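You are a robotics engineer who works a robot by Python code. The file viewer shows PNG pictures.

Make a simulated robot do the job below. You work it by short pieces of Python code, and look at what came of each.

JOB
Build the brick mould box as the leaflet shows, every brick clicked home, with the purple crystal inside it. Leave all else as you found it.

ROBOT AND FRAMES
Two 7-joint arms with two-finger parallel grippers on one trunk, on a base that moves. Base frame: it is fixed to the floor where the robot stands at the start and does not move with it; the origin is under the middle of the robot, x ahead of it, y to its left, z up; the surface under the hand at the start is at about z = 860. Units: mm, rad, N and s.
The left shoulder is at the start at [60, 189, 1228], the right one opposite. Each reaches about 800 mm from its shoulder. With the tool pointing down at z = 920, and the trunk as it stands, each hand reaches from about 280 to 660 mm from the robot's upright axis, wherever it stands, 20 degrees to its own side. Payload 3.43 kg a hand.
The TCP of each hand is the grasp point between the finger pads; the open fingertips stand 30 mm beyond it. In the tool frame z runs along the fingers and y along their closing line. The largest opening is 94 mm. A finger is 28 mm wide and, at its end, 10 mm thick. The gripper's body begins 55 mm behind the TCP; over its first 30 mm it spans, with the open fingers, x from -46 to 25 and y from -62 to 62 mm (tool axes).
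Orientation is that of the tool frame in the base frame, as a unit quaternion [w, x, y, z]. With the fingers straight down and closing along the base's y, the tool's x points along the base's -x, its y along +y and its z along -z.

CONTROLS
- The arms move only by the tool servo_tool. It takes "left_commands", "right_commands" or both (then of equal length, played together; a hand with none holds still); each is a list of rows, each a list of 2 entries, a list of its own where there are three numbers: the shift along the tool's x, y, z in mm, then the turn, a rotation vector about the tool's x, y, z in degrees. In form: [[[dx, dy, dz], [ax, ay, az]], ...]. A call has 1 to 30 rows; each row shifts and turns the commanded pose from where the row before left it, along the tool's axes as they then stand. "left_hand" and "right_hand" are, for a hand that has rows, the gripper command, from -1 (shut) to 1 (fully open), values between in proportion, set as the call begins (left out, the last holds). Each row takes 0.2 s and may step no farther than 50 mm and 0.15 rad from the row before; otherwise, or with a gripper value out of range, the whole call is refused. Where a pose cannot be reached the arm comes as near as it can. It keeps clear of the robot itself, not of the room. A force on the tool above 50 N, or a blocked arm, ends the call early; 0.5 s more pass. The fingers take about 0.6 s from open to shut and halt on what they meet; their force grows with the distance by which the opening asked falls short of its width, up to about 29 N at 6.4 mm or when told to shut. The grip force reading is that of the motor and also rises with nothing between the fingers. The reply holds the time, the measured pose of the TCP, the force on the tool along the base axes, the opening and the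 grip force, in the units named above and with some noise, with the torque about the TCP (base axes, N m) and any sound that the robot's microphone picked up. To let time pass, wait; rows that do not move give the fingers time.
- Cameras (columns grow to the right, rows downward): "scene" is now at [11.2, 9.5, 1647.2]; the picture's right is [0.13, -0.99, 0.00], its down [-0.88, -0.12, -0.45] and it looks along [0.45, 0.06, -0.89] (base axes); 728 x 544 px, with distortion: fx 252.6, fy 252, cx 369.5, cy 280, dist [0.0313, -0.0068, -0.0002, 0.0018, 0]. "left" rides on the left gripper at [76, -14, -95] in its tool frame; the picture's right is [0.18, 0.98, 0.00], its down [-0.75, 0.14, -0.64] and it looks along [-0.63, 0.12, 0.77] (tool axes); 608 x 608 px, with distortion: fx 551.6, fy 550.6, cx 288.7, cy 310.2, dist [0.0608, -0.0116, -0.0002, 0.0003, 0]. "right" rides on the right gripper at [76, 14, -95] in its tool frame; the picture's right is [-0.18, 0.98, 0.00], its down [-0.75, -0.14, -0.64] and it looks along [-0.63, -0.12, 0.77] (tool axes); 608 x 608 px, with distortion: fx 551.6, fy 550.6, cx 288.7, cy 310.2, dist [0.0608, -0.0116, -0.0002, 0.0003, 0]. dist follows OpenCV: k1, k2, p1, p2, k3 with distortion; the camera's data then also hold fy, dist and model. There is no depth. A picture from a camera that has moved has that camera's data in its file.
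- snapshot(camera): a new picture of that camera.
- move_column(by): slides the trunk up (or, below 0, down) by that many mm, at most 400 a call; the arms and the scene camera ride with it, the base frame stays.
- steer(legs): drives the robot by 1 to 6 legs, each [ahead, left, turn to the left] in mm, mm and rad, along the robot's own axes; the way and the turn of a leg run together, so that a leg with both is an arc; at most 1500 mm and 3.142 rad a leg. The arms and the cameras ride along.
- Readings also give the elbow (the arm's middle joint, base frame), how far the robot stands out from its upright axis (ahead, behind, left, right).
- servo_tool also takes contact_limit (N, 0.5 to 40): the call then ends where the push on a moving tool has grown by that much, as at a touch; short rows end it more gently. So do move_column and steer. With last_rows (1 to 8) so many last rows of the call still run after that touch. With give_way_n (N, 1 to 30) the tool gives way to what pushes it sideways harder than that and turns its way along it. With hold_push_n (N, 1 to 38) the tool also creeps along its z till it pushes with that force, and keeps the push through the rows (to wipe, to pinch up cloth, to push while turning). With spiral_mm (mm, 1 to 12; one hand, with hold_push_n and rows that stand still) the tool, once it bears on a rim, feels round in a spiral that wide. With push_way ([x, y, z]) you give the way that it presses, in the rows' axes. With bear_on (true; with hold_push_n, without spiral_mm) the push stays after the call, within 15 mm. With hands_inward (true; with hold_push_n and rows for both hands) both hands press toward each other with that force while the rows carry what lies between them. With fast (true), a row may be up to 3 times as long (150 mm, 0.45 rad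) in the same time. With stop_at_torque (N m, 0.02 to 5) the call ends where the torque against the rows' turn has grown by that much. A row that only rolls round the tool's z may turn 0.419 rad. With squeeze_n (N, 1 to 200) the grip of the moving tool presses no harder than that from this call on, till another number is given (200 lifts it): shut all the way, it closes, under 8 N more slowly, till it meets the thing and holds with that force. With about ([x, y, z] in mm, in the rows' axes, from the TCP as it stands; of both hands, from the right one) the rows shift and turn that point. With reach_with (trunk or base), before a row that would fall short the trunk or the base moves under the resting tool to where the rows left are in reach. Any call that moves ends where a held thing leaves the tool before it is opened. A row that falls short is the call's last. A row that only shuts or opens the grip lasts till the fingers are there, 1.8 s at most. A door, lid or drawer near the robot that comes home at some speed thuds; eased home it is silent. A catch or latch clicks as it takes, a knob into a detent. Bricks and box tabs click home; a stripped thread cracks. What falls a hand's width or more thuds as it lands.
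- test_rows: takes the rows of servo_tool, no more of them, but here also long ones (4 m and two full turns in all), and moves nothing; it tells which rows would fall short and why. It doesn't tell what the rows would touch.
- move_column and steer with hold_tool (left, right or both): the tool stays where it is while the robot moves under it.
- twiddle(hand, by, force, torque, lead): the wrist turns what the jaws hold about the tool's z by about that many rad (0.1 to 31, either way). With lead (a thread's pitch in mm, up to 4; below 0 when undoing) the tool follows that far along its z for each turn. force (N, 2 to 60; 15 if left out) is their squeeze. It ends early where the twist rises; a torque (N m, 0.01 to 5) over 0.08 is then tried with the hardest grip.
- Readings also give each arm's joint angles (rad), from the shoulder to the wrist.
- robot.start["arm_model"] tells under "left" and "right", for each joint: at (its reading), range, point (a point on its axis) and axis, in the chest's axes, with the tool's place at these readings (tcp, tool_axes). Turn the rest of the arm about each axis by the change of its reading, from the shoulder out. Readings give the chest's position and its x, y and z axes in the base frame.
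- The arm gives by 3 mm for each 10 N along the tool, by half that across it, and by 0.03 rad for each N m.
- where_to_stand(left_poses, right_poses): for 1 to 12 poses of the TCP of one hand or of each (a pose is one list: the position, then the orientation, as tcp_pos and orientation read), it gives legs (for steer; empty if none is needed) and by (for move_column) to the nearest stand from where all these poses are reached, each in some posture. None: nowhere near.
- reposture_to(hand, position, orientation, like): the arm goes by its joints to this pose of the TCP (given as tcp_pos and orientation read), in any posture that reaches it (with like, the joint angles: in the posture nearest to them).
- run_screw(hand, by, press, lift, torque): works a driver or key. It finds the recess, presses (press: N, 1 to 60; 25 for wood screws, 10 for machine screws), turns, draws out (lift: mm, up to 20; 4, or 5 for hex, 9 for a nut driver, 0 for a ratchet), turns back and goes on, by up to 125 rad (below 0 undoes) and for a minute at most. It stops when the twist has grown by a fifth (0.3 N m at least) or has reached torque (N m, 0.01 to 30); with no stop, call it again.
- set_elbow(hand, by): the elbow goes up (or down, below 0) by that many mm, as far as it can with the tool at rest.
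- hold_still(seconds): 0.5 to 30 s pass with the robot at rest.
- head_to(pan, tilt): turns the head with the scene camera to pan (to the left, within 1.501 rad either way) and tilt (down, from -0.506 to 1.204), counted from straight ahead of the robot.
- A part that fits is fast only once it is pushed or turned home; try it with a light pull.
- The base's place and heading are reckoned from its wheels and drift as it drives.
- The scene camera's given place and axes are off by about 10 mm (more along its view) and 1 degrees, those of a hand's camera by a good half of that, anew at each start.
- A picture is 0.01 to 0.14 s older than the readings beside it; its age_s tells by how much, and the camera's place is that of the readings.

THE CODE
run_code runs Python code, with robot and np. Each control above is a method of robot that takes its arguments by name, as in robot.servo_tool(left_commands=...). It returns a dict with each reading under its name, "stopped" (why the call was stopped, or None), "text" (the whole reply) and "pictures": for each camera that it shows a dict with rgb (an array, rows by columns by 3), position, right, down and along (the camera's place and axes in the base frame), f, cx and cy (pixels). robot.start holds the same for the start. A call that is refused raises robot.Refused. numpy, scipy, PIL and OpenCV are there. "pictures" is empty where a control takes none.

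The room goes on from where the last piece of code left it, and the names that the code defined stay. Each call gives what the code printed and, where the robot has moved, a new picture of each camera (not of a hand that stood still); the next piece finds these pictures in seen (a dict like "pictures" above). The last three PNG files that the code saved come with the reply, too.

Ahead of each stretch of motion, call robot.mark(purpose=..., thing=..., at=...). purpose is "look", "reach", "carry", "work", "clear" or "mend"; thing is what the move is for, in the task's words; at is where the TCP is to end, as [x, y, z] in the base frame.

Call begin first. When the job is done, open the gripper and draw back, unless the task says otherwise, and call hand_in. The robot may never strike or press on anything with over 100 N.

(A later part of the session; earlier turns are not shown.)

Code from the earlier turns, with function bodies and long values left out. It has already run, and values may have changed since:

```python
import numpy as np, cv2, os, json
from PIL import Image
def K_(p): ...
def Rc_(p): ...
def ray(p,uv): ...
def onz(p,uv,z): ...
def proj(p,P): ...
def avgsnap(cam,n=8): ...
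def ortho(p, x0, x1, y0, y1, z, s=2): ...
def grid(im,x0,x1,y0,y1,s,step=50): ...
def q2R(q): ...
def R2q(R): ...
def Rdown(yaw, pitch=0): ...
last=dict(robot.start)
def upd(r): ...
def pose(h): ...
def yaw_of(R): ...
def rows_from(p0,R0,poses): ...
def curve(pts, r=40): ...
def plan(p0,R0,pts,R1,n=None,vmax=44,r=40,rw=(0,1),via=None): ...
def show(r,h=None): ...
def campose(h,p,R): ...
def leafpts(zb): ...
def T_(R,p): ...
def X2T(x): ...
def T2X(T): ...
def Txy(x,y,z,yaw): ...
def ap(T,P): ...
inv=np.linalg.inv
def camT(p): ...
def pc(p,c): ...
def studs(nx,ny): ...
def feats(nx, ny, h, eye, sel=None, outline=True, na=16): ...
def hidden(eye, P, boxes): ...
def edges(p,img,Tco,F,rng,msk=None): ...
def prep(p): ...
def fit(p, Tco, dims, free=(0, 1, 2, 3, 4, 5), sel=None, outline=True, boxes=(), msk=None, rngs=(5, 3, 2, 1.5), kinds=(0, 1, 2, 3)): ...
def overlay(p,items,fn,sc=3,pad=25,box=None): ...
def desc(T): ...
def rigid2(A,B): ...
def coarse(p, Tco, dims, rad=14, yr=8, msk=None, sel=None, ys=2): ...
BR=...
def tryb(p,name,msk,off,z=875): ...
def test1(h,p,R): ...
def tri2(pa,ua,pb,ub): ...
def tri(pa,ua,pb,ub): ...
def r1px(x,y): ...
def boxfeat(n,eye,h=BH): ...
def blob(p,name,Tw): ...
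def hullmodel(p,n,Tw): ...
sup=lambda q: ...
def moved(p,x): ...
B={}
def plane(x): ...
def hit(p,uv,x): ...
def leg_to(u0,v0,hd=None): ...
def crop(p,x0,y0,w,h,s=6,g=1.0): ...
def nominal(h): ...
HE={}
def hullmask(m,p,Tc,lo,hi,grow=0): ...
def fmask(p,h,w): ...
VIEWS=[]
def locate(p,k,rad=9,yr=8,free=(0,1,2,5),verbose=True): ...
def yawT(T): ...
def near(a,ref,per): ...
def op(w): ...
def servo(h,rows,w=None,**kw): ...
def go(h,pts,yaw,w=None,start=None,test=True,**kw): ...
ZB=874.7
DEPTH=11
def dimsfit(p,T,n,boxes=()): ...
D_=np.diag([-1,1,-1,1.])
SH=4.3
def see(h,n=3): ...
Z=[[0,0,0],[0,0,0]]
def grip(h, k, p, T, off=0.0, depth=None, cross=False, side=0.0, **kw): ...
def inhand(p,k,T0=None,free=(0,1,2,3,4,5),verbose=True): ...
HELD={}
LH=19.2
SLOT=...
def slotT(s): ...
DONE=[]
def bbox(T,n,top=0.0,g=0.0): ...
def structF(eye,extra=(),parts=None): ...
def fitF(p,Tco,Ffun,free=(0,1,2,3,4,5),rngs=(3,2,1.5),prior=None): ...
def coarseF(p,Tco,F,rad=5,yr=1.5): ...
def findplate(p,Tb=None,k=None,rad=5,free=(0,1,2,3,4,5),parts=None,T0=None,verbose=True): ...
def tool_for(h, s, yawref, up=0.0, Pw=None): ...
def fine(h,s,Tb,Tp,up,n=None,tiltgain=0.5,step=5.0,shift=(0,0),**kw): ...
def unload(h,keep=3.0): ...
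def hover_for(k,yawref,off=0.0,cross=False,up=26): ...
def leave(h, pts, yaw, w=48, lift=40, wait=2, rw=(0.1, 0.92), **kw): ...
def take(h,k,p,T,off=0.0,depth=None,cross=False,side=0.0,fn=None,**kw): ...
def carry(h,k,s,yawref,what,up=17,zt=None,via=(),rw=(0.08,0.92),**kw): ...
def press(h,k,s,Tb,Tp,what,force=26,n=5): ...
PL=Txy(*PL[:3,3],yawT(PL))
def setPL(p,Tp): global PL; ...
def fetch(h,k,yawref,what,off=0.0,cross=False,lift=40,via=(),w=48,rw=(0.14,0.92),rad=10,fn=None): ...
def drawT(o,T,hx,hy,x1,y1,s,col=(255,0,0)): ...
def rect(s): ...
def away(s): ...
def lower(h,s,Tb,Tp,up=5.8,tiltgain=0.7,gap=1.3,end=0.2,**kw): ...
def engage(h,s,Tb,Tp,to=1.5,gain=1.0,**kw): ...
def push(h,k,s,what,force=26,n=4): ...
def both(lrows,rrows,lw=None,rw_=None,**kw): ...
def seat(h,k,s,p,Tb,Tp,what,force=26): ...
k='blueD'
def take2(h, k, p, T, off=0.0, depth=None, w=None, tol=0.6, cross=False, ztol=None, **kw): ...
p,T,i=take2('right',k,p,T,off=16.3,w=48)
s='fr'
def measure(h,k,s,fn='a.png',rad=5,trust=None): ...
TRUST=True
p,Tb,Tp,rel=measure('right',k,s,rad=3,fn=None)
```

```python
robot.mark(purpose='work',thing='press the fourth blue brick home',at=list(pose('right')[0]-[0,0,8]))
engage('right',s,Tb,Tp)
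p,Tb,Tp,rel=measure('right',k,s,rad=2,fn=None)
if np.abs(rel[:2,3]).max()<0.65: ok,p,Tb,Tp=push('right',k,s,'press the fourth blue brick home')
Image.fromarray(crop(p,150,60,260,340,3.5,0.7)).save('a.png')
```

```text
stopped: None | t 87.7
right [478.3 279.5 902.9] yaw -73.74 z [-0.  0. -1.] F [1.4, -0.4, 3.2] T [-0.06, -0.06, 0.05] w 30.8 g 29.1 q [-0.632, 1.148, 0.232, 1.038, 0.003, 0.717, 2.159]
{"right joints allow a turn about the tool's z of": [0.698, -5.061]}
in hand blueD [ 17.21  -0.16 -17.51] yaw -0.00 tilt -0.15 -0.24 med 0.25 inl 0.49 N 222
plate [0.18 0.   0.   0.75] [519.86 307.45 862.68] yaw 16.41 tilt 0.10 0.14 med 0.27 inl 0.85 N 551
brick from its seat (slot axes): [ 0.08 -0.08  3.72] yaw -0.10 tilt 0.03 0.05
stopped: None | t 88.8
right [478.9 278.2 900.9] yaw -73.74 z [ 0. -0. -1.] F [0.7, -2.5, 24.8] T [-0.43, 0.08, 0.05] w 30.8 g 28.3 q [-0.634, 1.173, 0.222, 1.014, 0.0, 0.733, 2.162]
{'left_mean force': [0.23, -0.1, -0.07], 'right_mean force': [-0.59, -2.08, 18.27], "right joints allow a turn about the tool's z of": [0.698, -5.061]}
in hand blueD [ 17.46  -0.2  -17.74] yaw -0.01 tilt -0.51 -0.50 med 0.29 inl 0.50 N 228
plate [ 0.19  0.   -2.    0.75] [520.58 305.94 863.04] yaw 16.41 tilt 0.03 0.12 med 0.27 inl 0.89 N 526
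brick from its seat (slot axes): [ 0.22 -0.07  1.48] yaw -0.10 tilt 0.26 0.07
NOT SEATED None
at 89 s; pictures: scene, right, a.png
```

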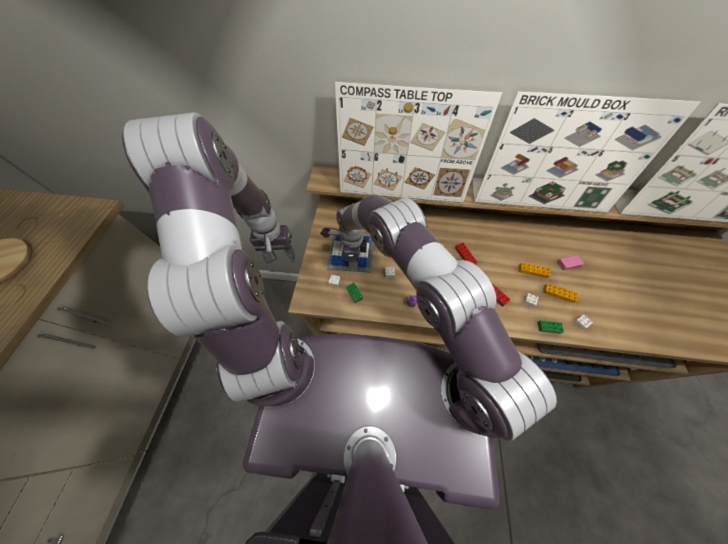

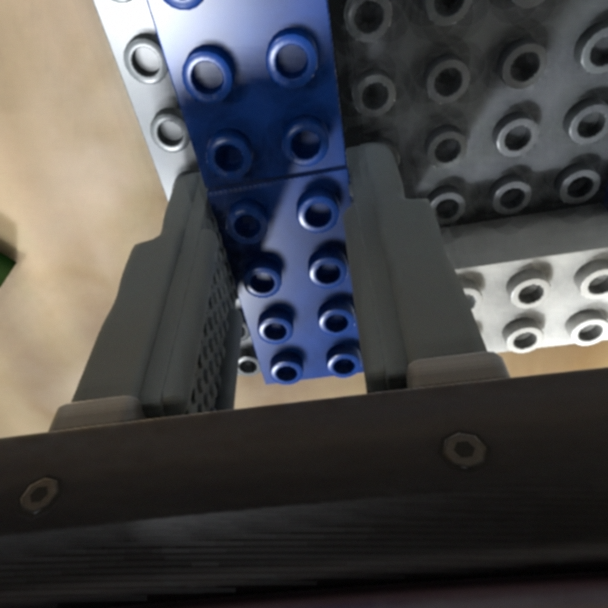

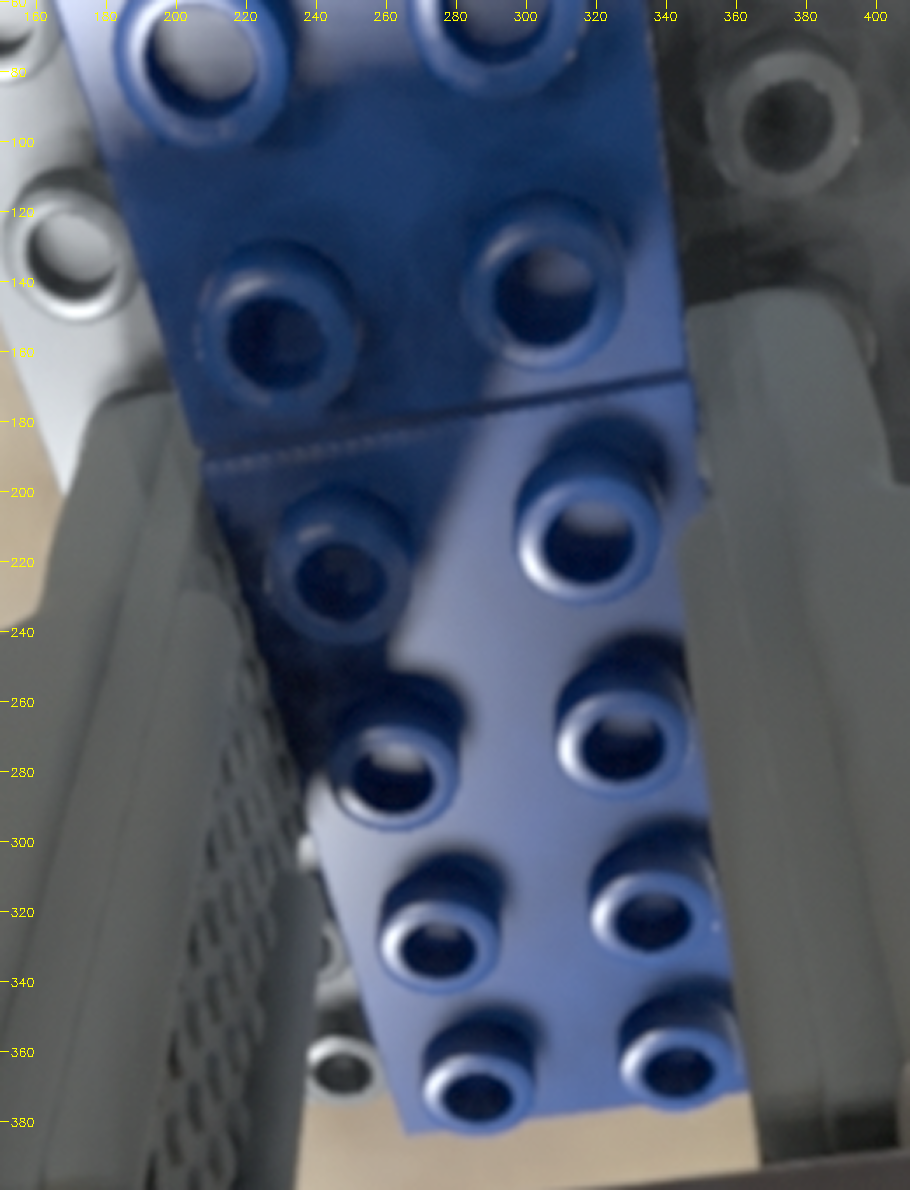

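```python
ok,p,Tb,Tp=push('right',k,s,'press the fourth blue brick home',force=36,n=4)
Image.fromarray(crop(p,150,60,260,340,3.5,0.7)).save('a.png')
```

```text
stopped: None | t 89.7
right [478.9 278.2 900.9] yaw -73.74 z [ 0. -0. -1.] F [-2.4, -6.1, 38.0] T [-0.17, 0.42, 0.18] w 30.8 g 29.0 q [-0.632, 1.178, 0.22, 1.007, 0.002, 0.738, 2.161]
{'left_mean force': [0.17, -0.21, -0.09], 'right_mean force': [-1.55, -4.82, 32.93], "right joints allow a turn about the tool's z of": [0.698, -5.061]}
in hand blueD [ 17.33  -0.19 -17.6 ] yaw 0.01 tilt -0.43 -0.42 med 0.27 inl 0.50 N 224
plate [ 0.19  0.   -2.    0.75] [520.58 305.94 863.03] yaw 16.43 tilt 0.01 0.08 med 0.26 inl 0.88 N 527
brick from its seat (slot axes): [ 0.22 -0.07  1.49] yaw -0.12 tilt 0.23 0.09
NOT SEATED None
at 90 s; pictures: scene, a.png
```

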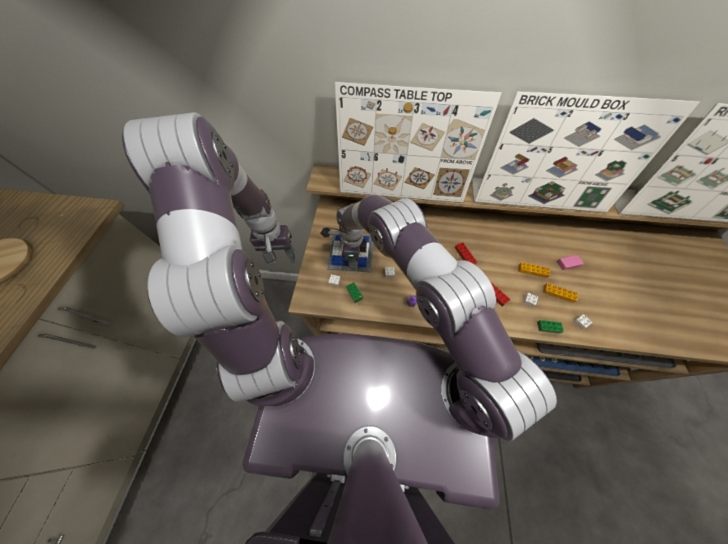

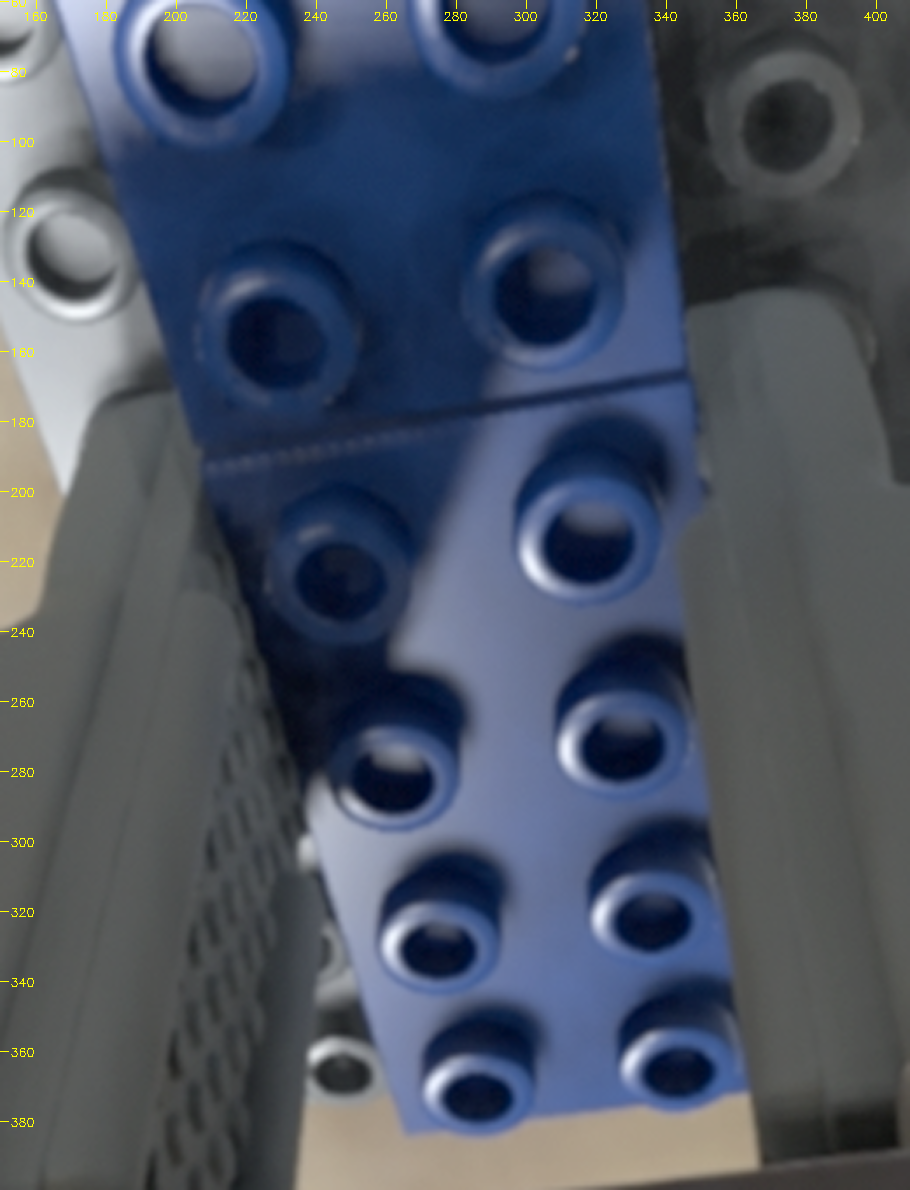

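```python
TRUST=False
robot.mark(purpose='mend',thing='press the fourth blue brick from above with shut fingertips',at=list((PL@slotT(s))[:3,3]+[0,0,30+SH+7]))
unload('right')
servo('right',[Z,[[0,0,-8],[0,0,0]],[[0,0,-12],[0,0,0]],[[0,0,-6],[0,0,0]]],w=42)
servo('right',[[[-5,0,0],[0,0,0]],[[-8,0,0],[0,0,0]],[[-4,0,1],[0,0,0]]],w=0,squeeze_n=200)
p=see('right'); DONE.append('fr')
Tp,ip=findplate(p,rad=4); DONE.pop(); overlay(p,[(Tp,ip)],'a.png',2.2,pad=15)
print('tool in slot frame',desc(inv(HE['right']@Tp@slotT(s))@D_))
```

```text
stopped: None | t 90.4
right [479.7 279.9 900.9] yaw -73.74 z [ 0.  0. -1.] F [2.0, 1.0, 5.9] T [-0.15, 0.02, -0.01] w 30.8 g 28.9 q [-0.632, 1.161, 0.229, 1.025, 0.003, 0.724, 2.161]
{"right joints allow a turn about the tool's z of": [0.698, -5.061]}
stopped: None | t 92.2
right [478.3 277.9 923.3] yaw -73.74 z [ 0.  0. -1.] F [-0.3, 0.2, 0.3] T [-0.02, -0.02, -0.02] w 41.7 g 0.1 q [-0.634, 1.093, 0.234, 1.072, 0.002, 0.74, 2.162]
{"right joints allow a turn about the tool's z of": [0.698, -5.061]}
stopped: None | t 93.1
right [481.7 261.4 924.4] yaw -73.74 z [-0. -0. -1.] F [-1.0, 0.4, -0.3] T [0.0, 0.02, 0.03] w 0.1 g 23.3 q [-0.606, 1.052, 0.262, 1.122, 0.002, 0.705, 2.133]
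{"right joints allow a turn about the tool's z of": [0.873, -5.061]}
plate [ 0.18  0.5  -1.    0.  ] [520.64 307.49 863.71] yaw 16.40 tilt 0.08 0.12 med 0.26 inl 0.88 N 672
tool in slot frame [-1.08  2.45 41.49] yaw 179.86 tilt -0.19 -0.01
at 93 s; pictures: scene, right, a.png
```

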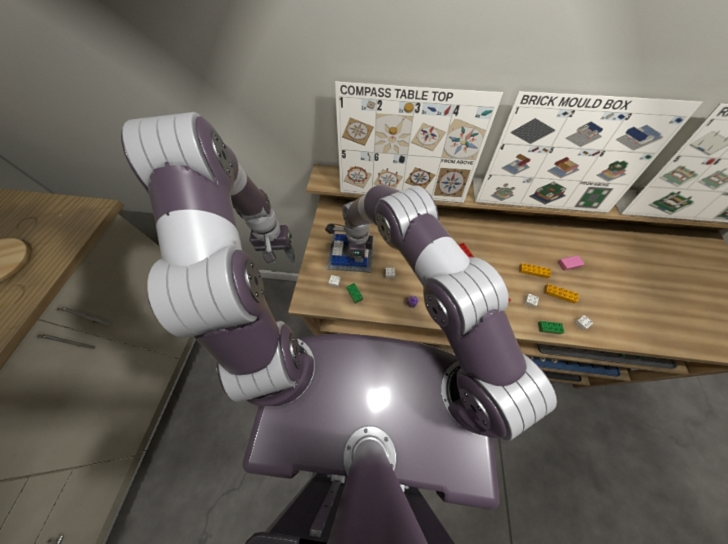

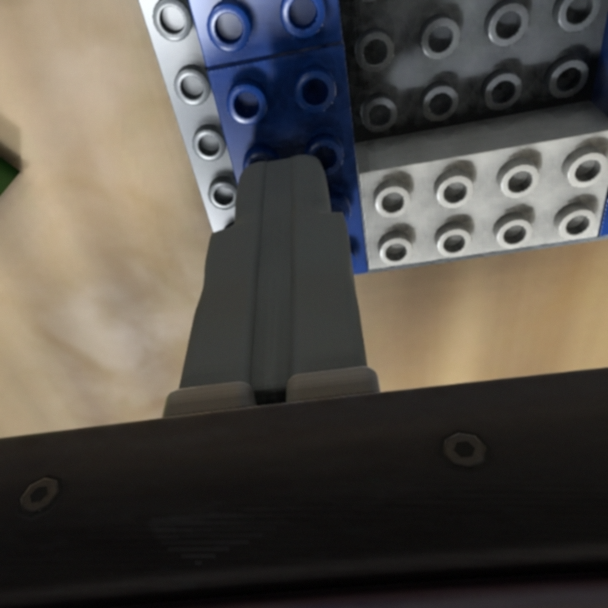

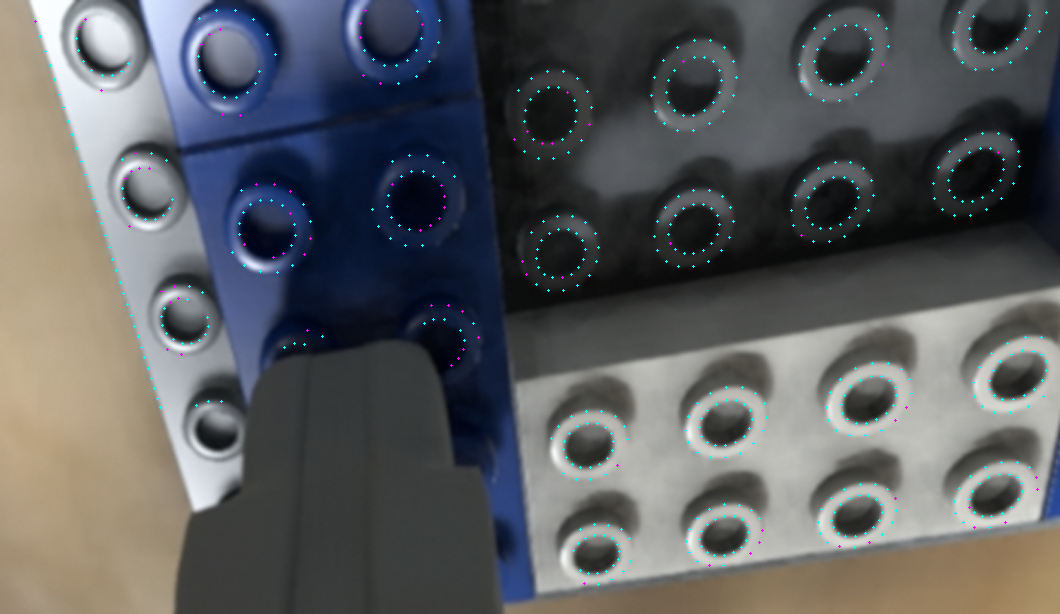

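```python
def toolrel(h,s,fn=None,rad=3):
    p=see(h); Tp,ip=findplate(p,rad=rad); p['obs']['plate']=Tp
    if fn: overlay(p,[(Tp,ip)],fn,2.2,pad=15)
    rel=inv(HE[h]@Tp@slotT(s)); print('tool in slot frame',desc(rel@D_)); return p,Tp,rel
def tomove(rel,pts):
    # rows that take the TCP through points given in the slot frame
    q=np.vstack([np.zeros(3),ap(inv(rel),pts)]); return [[[float(a) for a in v],[0,0,0]] for v in np.diff(q,axis=0)]
rel=inv(HE['right']@Tp@slotT(s))
robot.mark(purpose='work',thing='press the fourth blue brick home',at=list((PL@slotT(s))[:3,3]+[0,0,30+SH]))
servo('right',tomove(rel,[[-0.3,0.5,40],[0,0,38],[0,0,36],[0,0,34.5]]))
p,Tp,rel=toolrel('right',s)
r=servo('right',[Z]*4,hold_push_n=28)
p,Tp,rel=toolrel('right',s,fn='a.png')
```

```text
stopped: None | t 94.1
right [484.1 262.8 920.9] yaw -73.74 z [ 0. -0. -1.] F [-1.8, -1.7, 12.6] T [-0.14, 0.12, -0.01] w 0.1 g 22.6 q [-0.604, 1.08, 0.25, 1.093, 0.0, 0.721, 2.135]
{"right joints allow a turn about the tool's z of": [0.873, -5.061]}
plate [ 0.17  0.5  -0.5   0.75] [521.23 307.29 862.54] yaw 16.40 tilt 0.06 0.10 med 0.26 inl 0.88 N 631
tool in slot frame [-0.08  0.24 39.17] yaw 179.86 tilt -0.26 0.04
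stopped: None | t 95.1
right [485.2 263.7 919.5] yaw -73.74 z [ 0.  0. -1.] F [-3.1, -5.0, 27.2] T [-0.15, 0.11, -0.01] w 0.1 g 22.9 q [-0.604, 1.091, 0.246, 1.08, 0.002, 0.723, 2.133]
{'left_mean force': [-0.39, -0.1, -0.09], 'right_mean force': [-2.98, -4.37, 23.21], "right joints allow a turn about the tool's z of": [0.873, -5.061], 'heard': 'click'}
plate [0.17 2.5  0.   0.75] [522.5  308.35 862.51] yaw 16.34 tilt 0.06 0.09 med 0.26 inl 0.90 N 625
tool in slot frame [-0.27  0.41 37.79] yaw 179.92 tilt -0.12 0.22
at 95 s; pictures: scene, right, a.png
```

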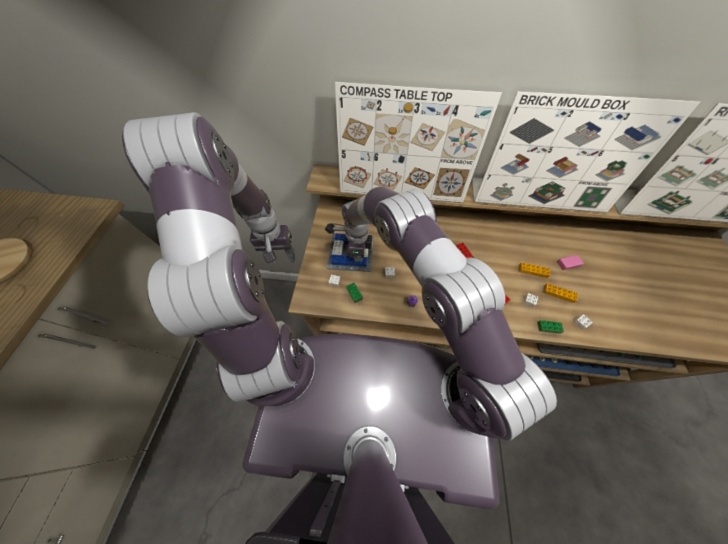

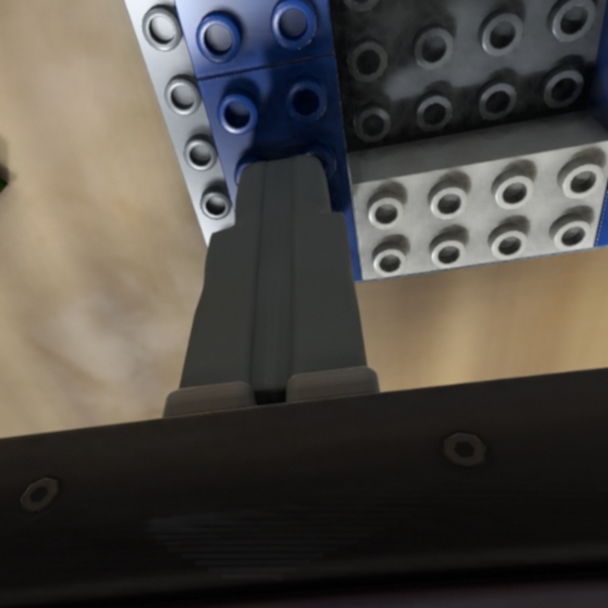

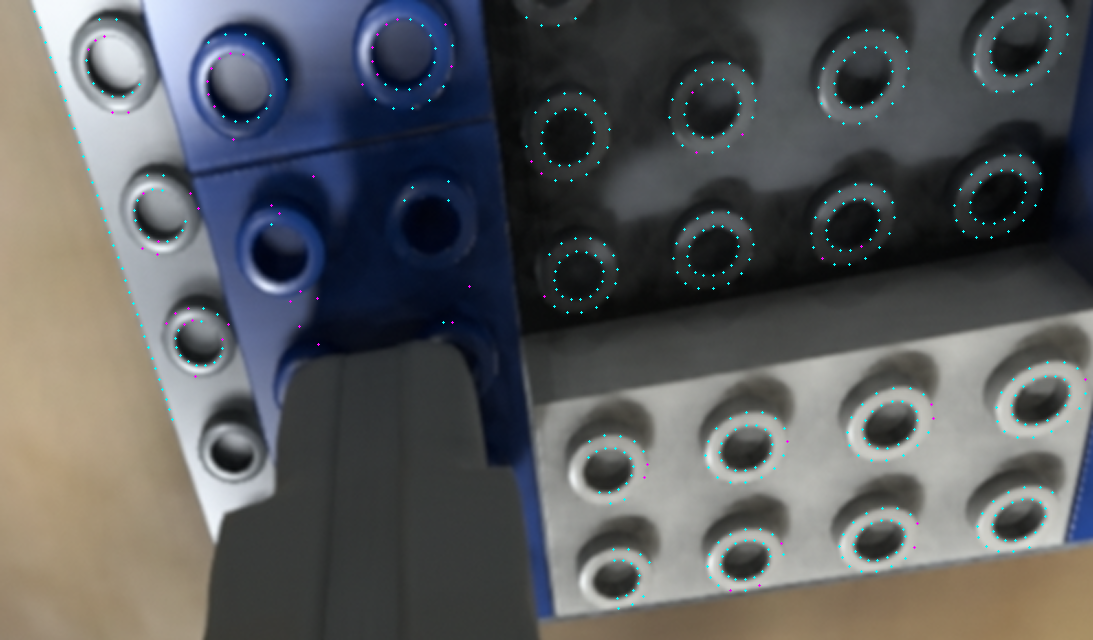

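```python
DONE.append('fr'); setPL(p,Tp)
pl48=avgsnap('left',4); pr48=[v for v in VIEWS if v['h']=='right' and abs(v['w']-48.6)<0.3][0]
print(pr48['w'],last['left_width'])
Image.fromarray(np.hstack([crop(pl48,150,160,90,150,7,.7),crop(pl48,355,195,90,150,7,.7)])).save('a.png')
Image.fromarray(np.hstack([crop(pr48,140,165,90,150,7,.7),crop(pr48,360,125,90,150,7,.7)])).save('b.png')
for h,pp,w in(('left',pl48,48.4),('right',pr48,48.6)):
    print(pc(pp,ap(inv(HE[h]),[[13.4,-w/2,30],[-13.4,-w/2,30],[13.4,w/2,30],[-13.4,w/2,30]])))
```

```text
48.6 48.4
[[210.8  176.81]
 [201.03 264.22]
 [398.18 209.77]
 [368.55 290.32]]
[[180.07 176.52]
 [210.18 265.65]
 [381.67 142.44]
 [388.81 239.4 ]]
at 95 s; pictures: a.png, b.png
```

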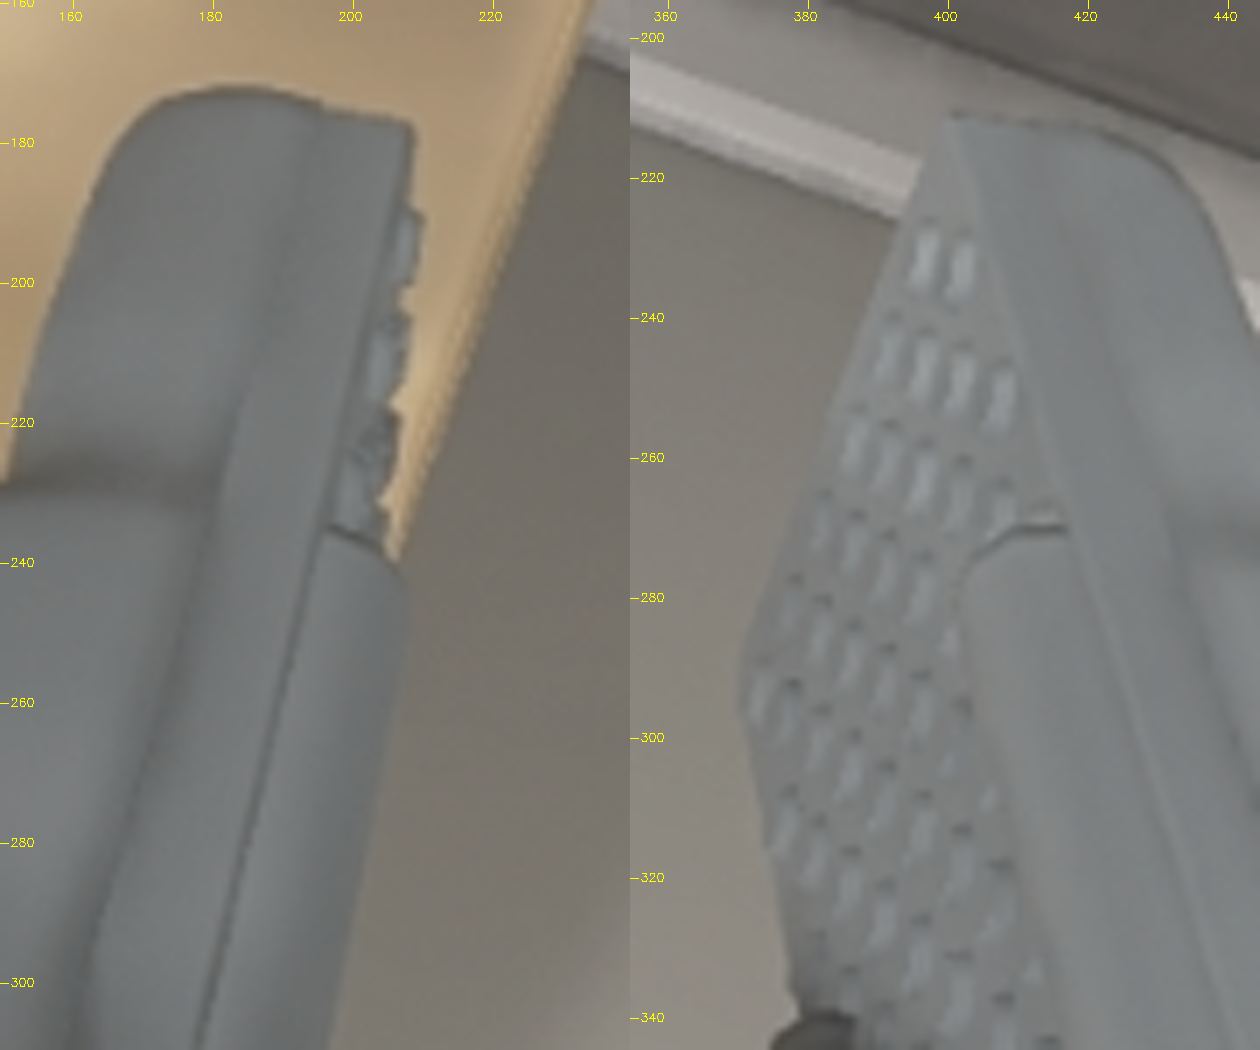

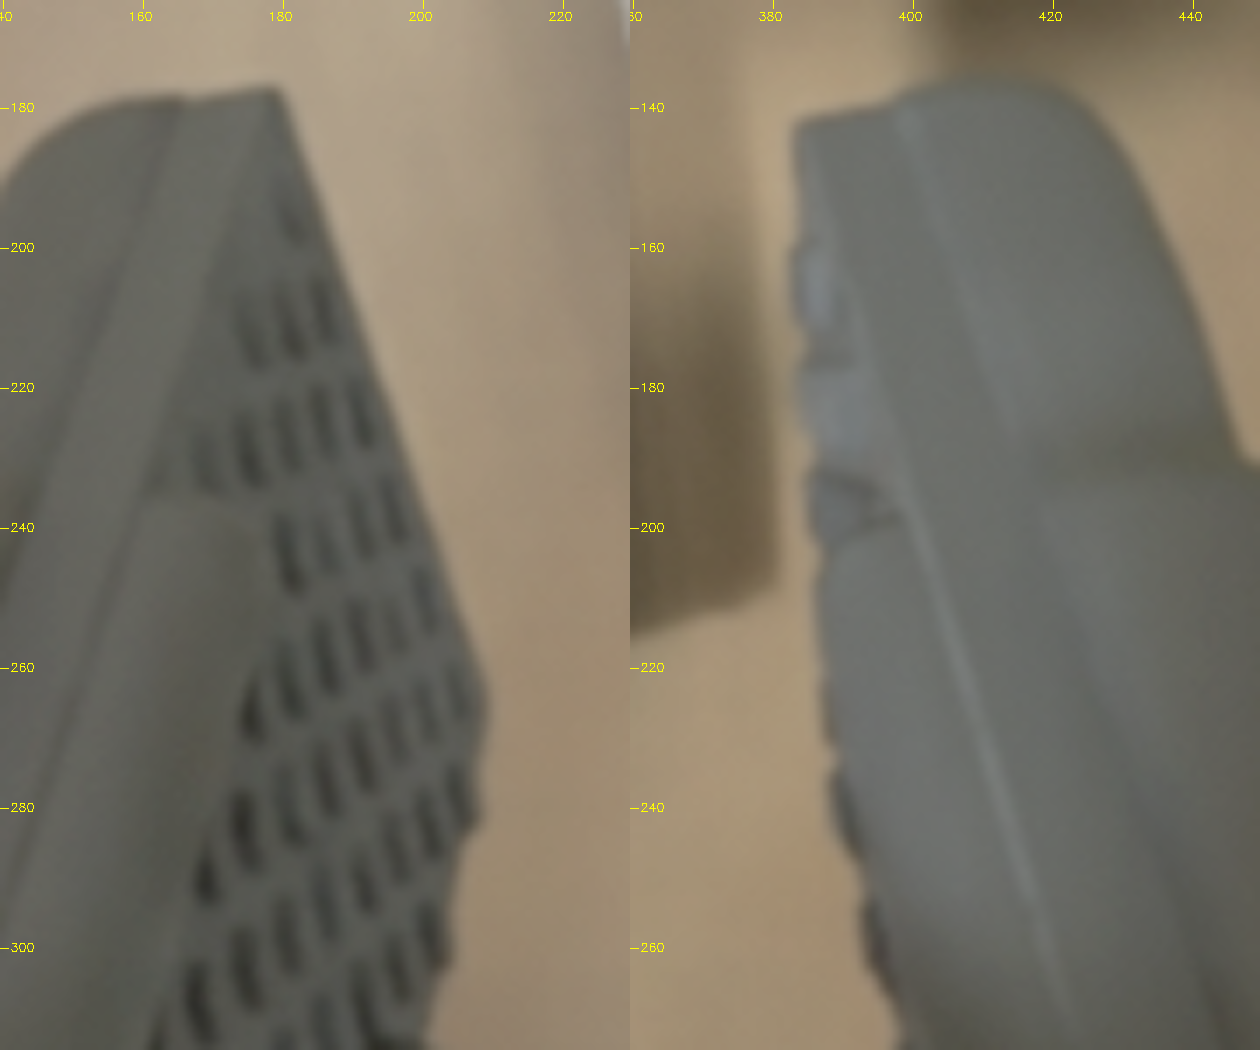

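```python
TIPZ=33.4; DEPTH=10
for v in VIEWS:
    if v['h']=='right' and abs(v['w']-73.6)<0.3:
        dd=onz(dict(v,position=v['Tc'][:3,3],right=v['Tc'][:3,0],down=v['Tc'][:3,1],along=v['Tc'][:3,2]),[[179,346]],ZB); print('yelB corner',dd, ap(B['yelB'],[[-48,16,0],[-48,-16,0]]))
for kk in['yelA','yelB','redA']:
    for up in(26,-10):
        q,yw=hover_for(kk,-90,off=4,up=up); print(kk,q,round(yw),test1('right',q,Rdown(yw))[:110])
for up in(45,27,0):
    q=ap(PL,[[12,-48,2*LH+20+up]])[0]; print('rr',q,test1('right',q,Rdown(16))[:110])
```

```text
yelB corner [[ 687.96 -282.39  874.7 ]] [[ 684.72 -280.53  874.7 ]
 [ 652.79 -282.69  874.7 ]]
yelA [ 608.27 -411.01  930.7 ] -94 every row is in reach
yelA [ 608.27 -411.01  894.7 ] -94 every row is in reach
yelB [ 671.73 -325.51  930.7 ] -86 every row is in reach
yelB [ 671.73 -325.51  894.7 ] -86 every row is in reach
redA [660.98 -90.19 930.7 ] -137 every row is in reach
redA [660.98 -90.19 894.7 ] -137 every row is in reach
rr [547.51 265.67 965.91] every row is in reach
rr [547.51 265.67 947.91] every row is in reach
rr [547.51 265.67 920.91] every row is in reach
at 95 s; pictures: scene
```

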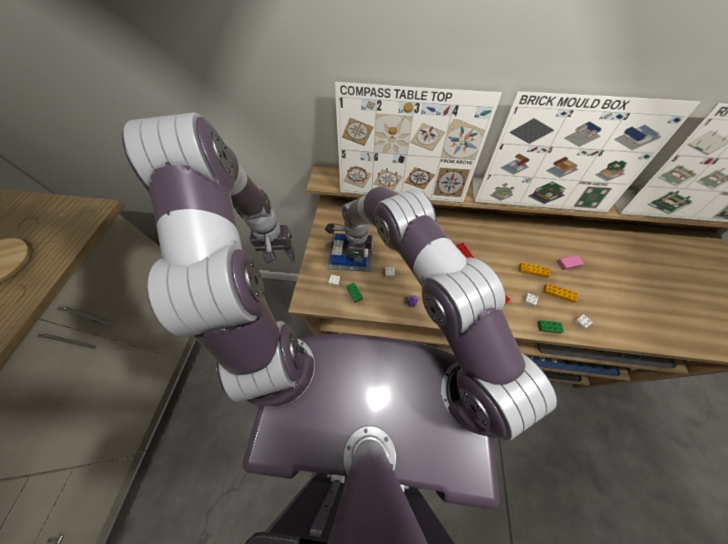

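```python
def liftoff(h,extra=8):
    dz=last[h+'_wrist_force'][2]/2.4+extra
    servo(h,[[[0,0,-dz*0.5],[0,0,0]]]*2)
def fetch(h,k,yawref,what,off=0.0,cross=False,lift=40,via=(),w=48,rw=(0.14,0.92),rad=10,fn=None,wait=2):
    q,yw=hover_for(k,yawref,off,cross); p0,_=pose(h)
    robot.mark(purpose='reach',thing=what,at=list(q-[0,0,26+DEPTH]))
    leave(h,list(via)+[[q[0],q[1],max(q[2]+14,min(p0[2]+lift,q[2]+50))],q],yw,w=w,lift=lift,rw=rw,wait=wait)
    p=see(h); T,i=locate(p,k,rad=rad); p['obs'][k]=T
    if fn: overlay(p,[(T,i)],fn,3,pad=60)
    assert i['inl']>0.45 and abs((p['Tc']@T)[2,3]-ZB)<3.5
    return p,T
robot.mark(purpose='clear',thing='fourth blue brick',at=list(pose('right')[0]+[0,0,20])); liftoff('right')
k='redA'; p,T=fetch('right',k,43,'first red 2x6 brick (step 4)',off=4,lift=22,wait=0,rw=(0.03,0.92),fn='b.png',rad=7)
take('right',k,p,T,off=4)
s='rr'; p,Tb,Tp,rel=carry('right',k,s,16,'first red 2x6 brick to the right wall (step 4)',up=16,via=[[600,90,952]],rw=(0.08,0.75))
```

```text
stopped: None | t 96.0
right [485.7 264.5 926.6] yaw -73.74 z [-0. -0. -1.] F [0.4, 0.4, 1.1] T [-0.01, 0.0, -0.01] w 0.1 g 22.0 q [-0.606, 1.063, 0.251, 1.101, 0.002, 0.726, 2.135]
{"right joints allow a turn about the tool's z of": [0.873, -5.061]}
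stopped: None | t 100.7
right [654.6 -96.2 930.3] yaw 42.81 z [-0.    0.01 -1.  ] F [0.2, 0.1, 0.4] T [-0.01, 0.0, 0.0] w 48.5 g 0.1 q [0.204, 1.035, 0.274, 1.108, 0.01, 0.723, -0.719]
{"right joints allow a turn about the tool's z of": [3.665, -2.269]}
redA [ 0.16 -0.5  -1.5   0.  ] [656.91 -91.64 875.41] yaw -137.15 tilt 0.00 0.00 med 0.23 inl 0.84 [-0.16 -0.11]
grip at [653.98 -94.36 895.41] 42.85
stopped: None | t 101.8
right [653.4 -95.4 896.4] yaw 42.82 z [ 0. -0. -1.] F [0.5, 0.1, 0.6] T [-0.01, 0.03, 0.0] w 48.5 g 0.1 q [0.199, 1.117, 0.283, 1.059, -0.003, 0.679, -0.703]
{"right joints allow a turn about the tool's z of": [3.665, -2.269]}
stopped: None | t 102.5
right [653.4 -95.1 896.3] yaw 42.82 z [ 0. -0. -1.] F [-0.6, 0.2, 0.1] T [-0.04, 0.02, 0.0] w 30.4 g 29.6 q [0.199, 1.119, 0.283, 1.058, -0.003, 0.681, -0.702]
{'left_mean force': [-0.12, -0.02, -0.02], 'right_mean force': [0.28, 0.01, 0.09], "right joints allow a turn about the tool's z of": [3.665, -2.269]}
in hand redA [  5.47  -0.19 -20.18] yaw 0.02 tilt -0.15 -0.25 med 0.23 inl 0.69 N 406
stopped: None | t 106.1
right [544.9 264.5 934.9] yaw 16.55 z [-0. -0. -1.] F [0.1, 0.2, 0.4] T [0.03, -0.05, 0.01] w 30.4 g 29.0 q [-0.524, 1.234, 0.147, 0.836, 0.0, 0.929, 0.48]
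{"right joints allow a turn about the tool's z of": [2.443, -3.491]}
in hand redA [  5.52  -0.15 -20.16] yaw 0.09 tilt -0.11 0.19 med 0.26 inl 0.72 N 416
plate [0.2 1.5 1.  0. ] [523.7  309.79 862.61] yaw 16.37 tilt 0.14 -0.38 med 0.23 inl 0.92 N 469
brick from its seat (slot axes): [-3.12 -1.93 13.41] yaw 0.27 tilt -0.01 0.49
at 106 s; pictures: scene, right, b.png, a.png
```

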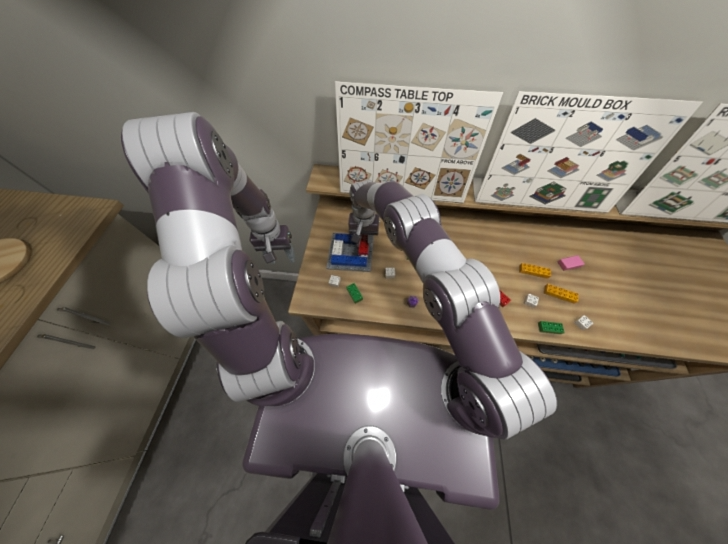

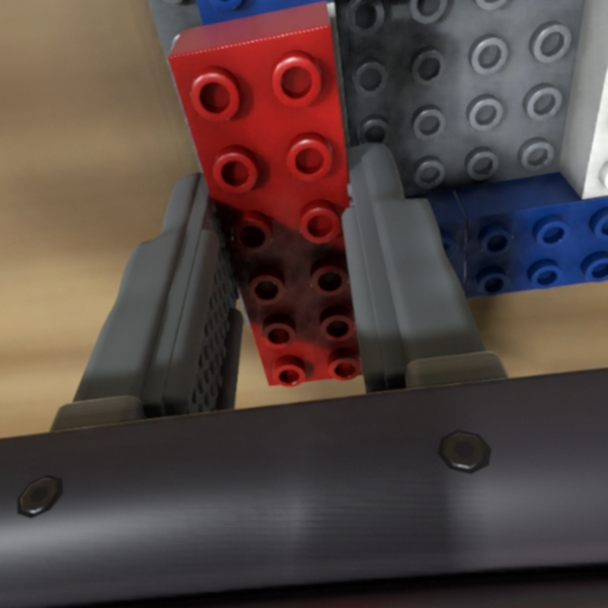

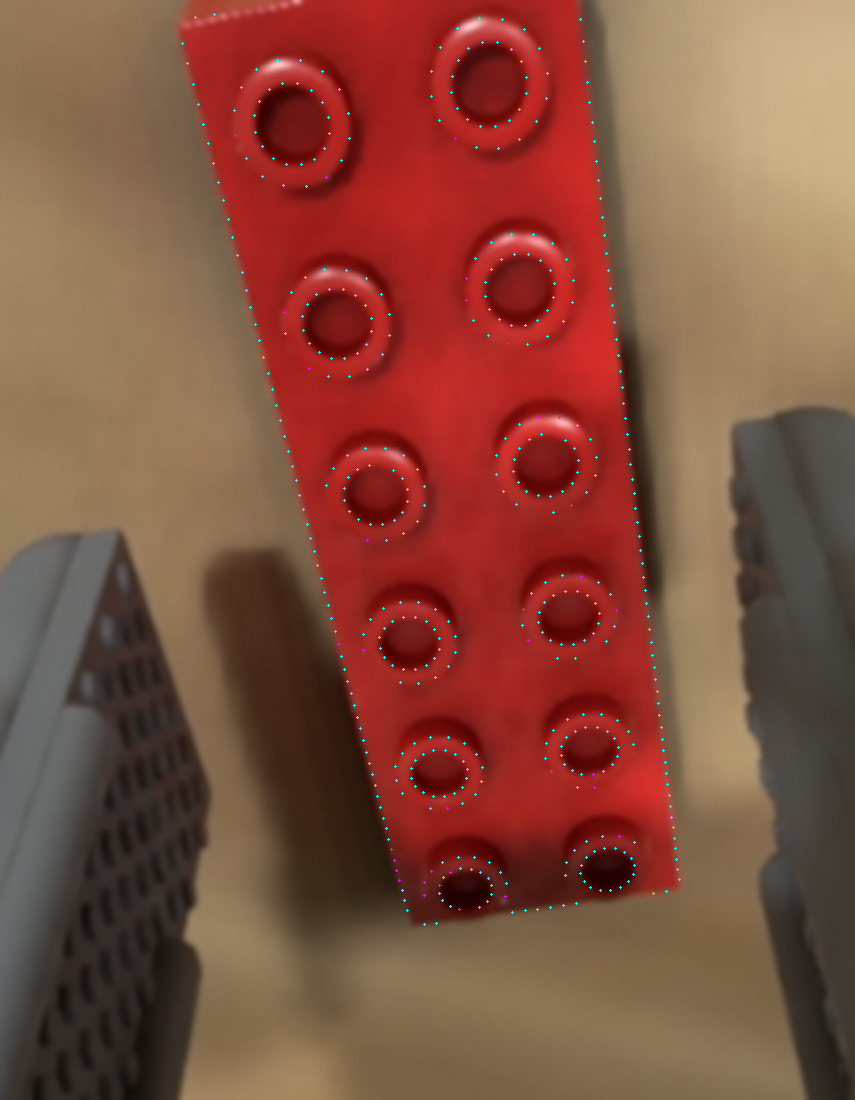

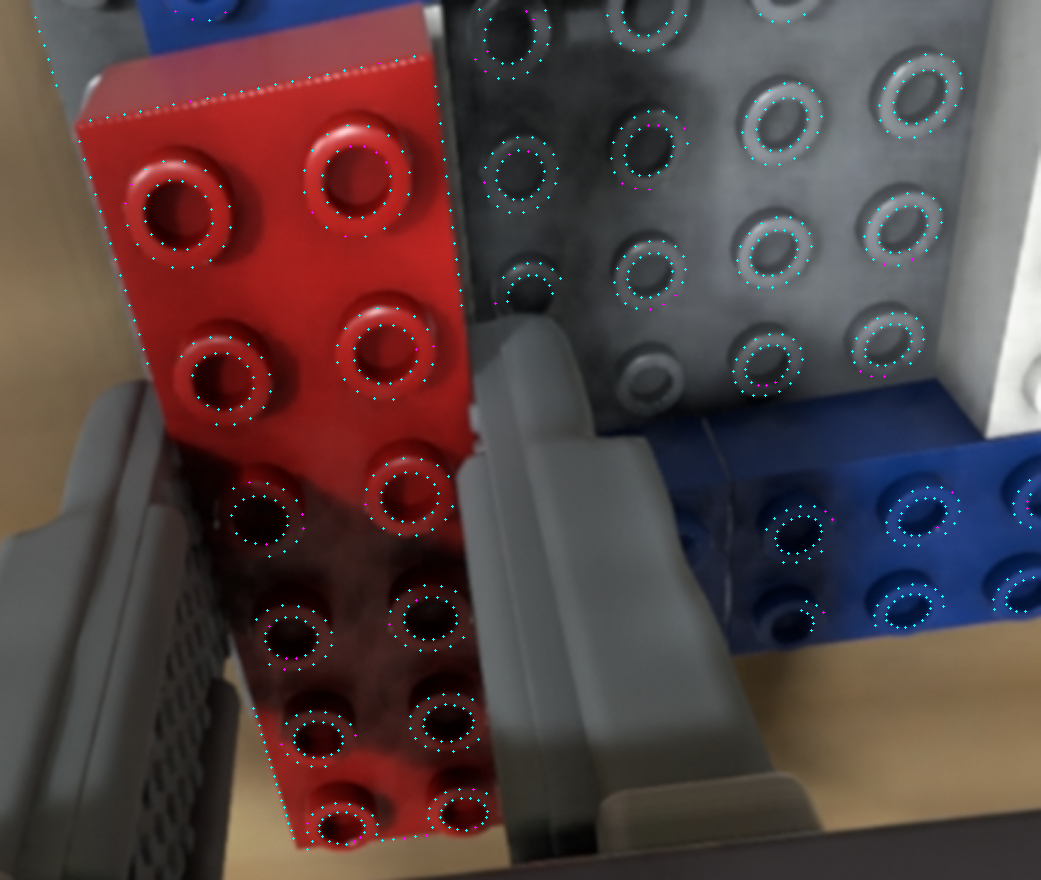

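```python
ok,p,Tb,Tp=seat('right',k,s,p,Tb,Tp,'press the first red 2x6 brick home',force=32)
```

```text
stopped: None | t 107.3
right [547.8 268.9 928. ] yaw 16.44 z [ 0.01 -0.01 -1.  ] F [-1.0, 0.7, 1.0] T [-0.05, 0.04, 0.03] w 30.4 g 29.2 q [-0.531, 1.269, 0.134, 0.803, -0.014, 0.935, 0.494]
{"right joints allow a turn about the tool's z of": [2.443, -3.491]}
in hand redA [  5.46  -0.14 -20.06] yaw 0.07 tilt 0.00 0.14 med 0.27 inl 0.72 N 415
plate [0.2 0.5 1.  0. ] [524.13 311.01 862.06] yaw 16.24 tilt 0.23 -0.38 med 0.22 inl 0.92 N 478
brick from its seat (slot axes): [0.28 0.36 7.25] yaw 0.27 tilt -0.39 0.03
stopped: None | t 108.4
right [546.6 268.4 925.3] yaw 15.99 z [ 0.01 -0.01 -1.  ] F [-0.3, -0.7, 2.9] T [-0.01, 0.06, -0.01] w 30.4 g 29.2 q [-0.531, 1.278, 0.134, 0.798, -0.014, 0.932, 0.503]
{"right joints allow a turn about the tool's z of": [2.443, -3.491]}
in hand redA [  5.46  -0.15 -20.07] yaw 0.07 tilt 0.01 0.09 med 0.26 inl 0.71 N 414
plate [0.2 0.  1.5 0. ] [523.23 310.81 863.16] yaw 16.06 tilt 0.28 -0.34 med 0.23 inl 0.92 N 465
brick from its seat (slot axes): [0.04 0.17 3.48] yaw -0.01 tilt -0.42 -0.17
stopped: None | t 109.4
right [547.1 269.  922.8] yaw 15.99 z [ 0.01 -0.   -1.  ] F [-5.3, -5.0, 27.3] T [-0.13, 0.13, 0.0] w 30.4 g 29.0 q [-0.529, 1.304, 0.126, 0.773, -0.014, 0.935, 0.499]
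{'left_mean force': [0.08, 0.07, -0.05], 'right_mean force': [-3.56, -1.84, 19.26], "right joints allow a turn about the tool's z of": [2.443, -3.491]}
in hand redA [  5.44  -0.16 -20.03] yaw 0.07 tilt 0.11 0.07 med 0.27 inl 0.69 N 408
plate [0.2 1.5 2.  0. ] [523.99 311.63 863.83] yaw 16.04 tilt 0.20 -0.32 med 0.23 inl 0.91 N 474
brick from its seat (slot axes): [-0.04  0.11  0.39] yaw 0.02 tilt -0.72 -0.04
NOT SEATED None
at 109 s; pictures: scene, right
```

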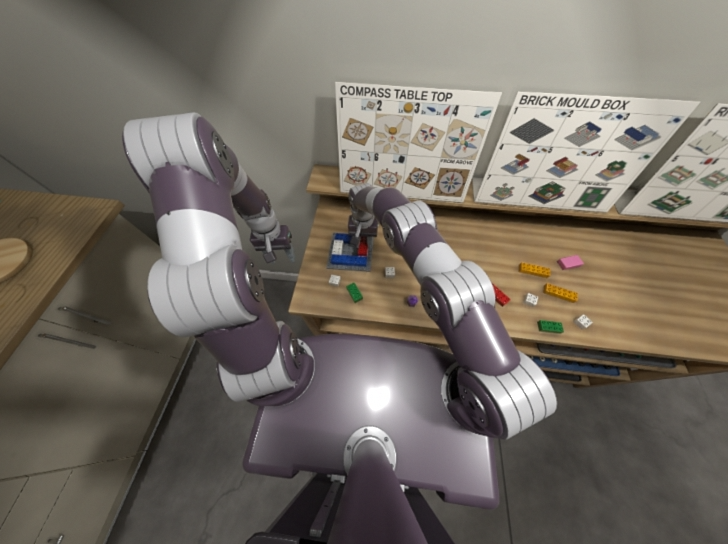

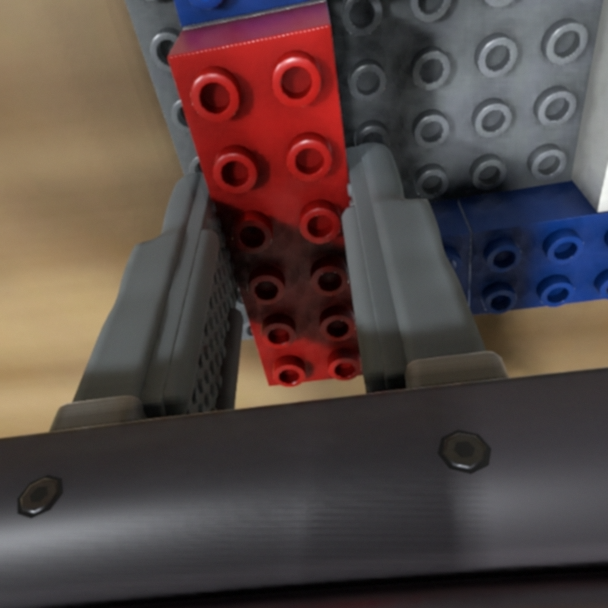

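```python
r=servo('right',[[[0,0,0],[0,0.5,0]]]+[Z]*4,hold_push_n=37)
p,Tb,Tp,rel=measure('right',k,s,rad=2,fn=None)
```

```text
stopped: None | t 110.6
right [546.9 268.3 920.8] yaw 16.10 z [ 0.   -0.01 -1.  ] F [-3.6, -3.8, 36.0] T [-0.06, 0.14, -0.02] w 30.4 g 29.0 q [-0.525, 1.325, 0.113, 0.752, -0.003, 0.955, 0.489]
{'left_mean force': [0.18, 0.03, 0.27], 'right_mean force': [-3.81, -3.92, 34.97], "right joints allow a turn about the tool's z of": [2.443, -3.491], 'heard': 'click'}
in hand redA [  5.35  -0.16 -19.38] yaw 0.02 tilt 0.19 0.24 med 0.26 inl 0.68 N 411
plate [ 0.2 -0.5  1.   0. ] [523.2  310.77 862.86] yaw 16.05 tilt 0.31 -0.58 med 0.22 inl 0.91 N 467
brick from its seat (slot axes): [ 0.16 -0.04 -0.24] yaw 0.07 tilt -0.07 0.47
at 111 s; pictures: scene
```

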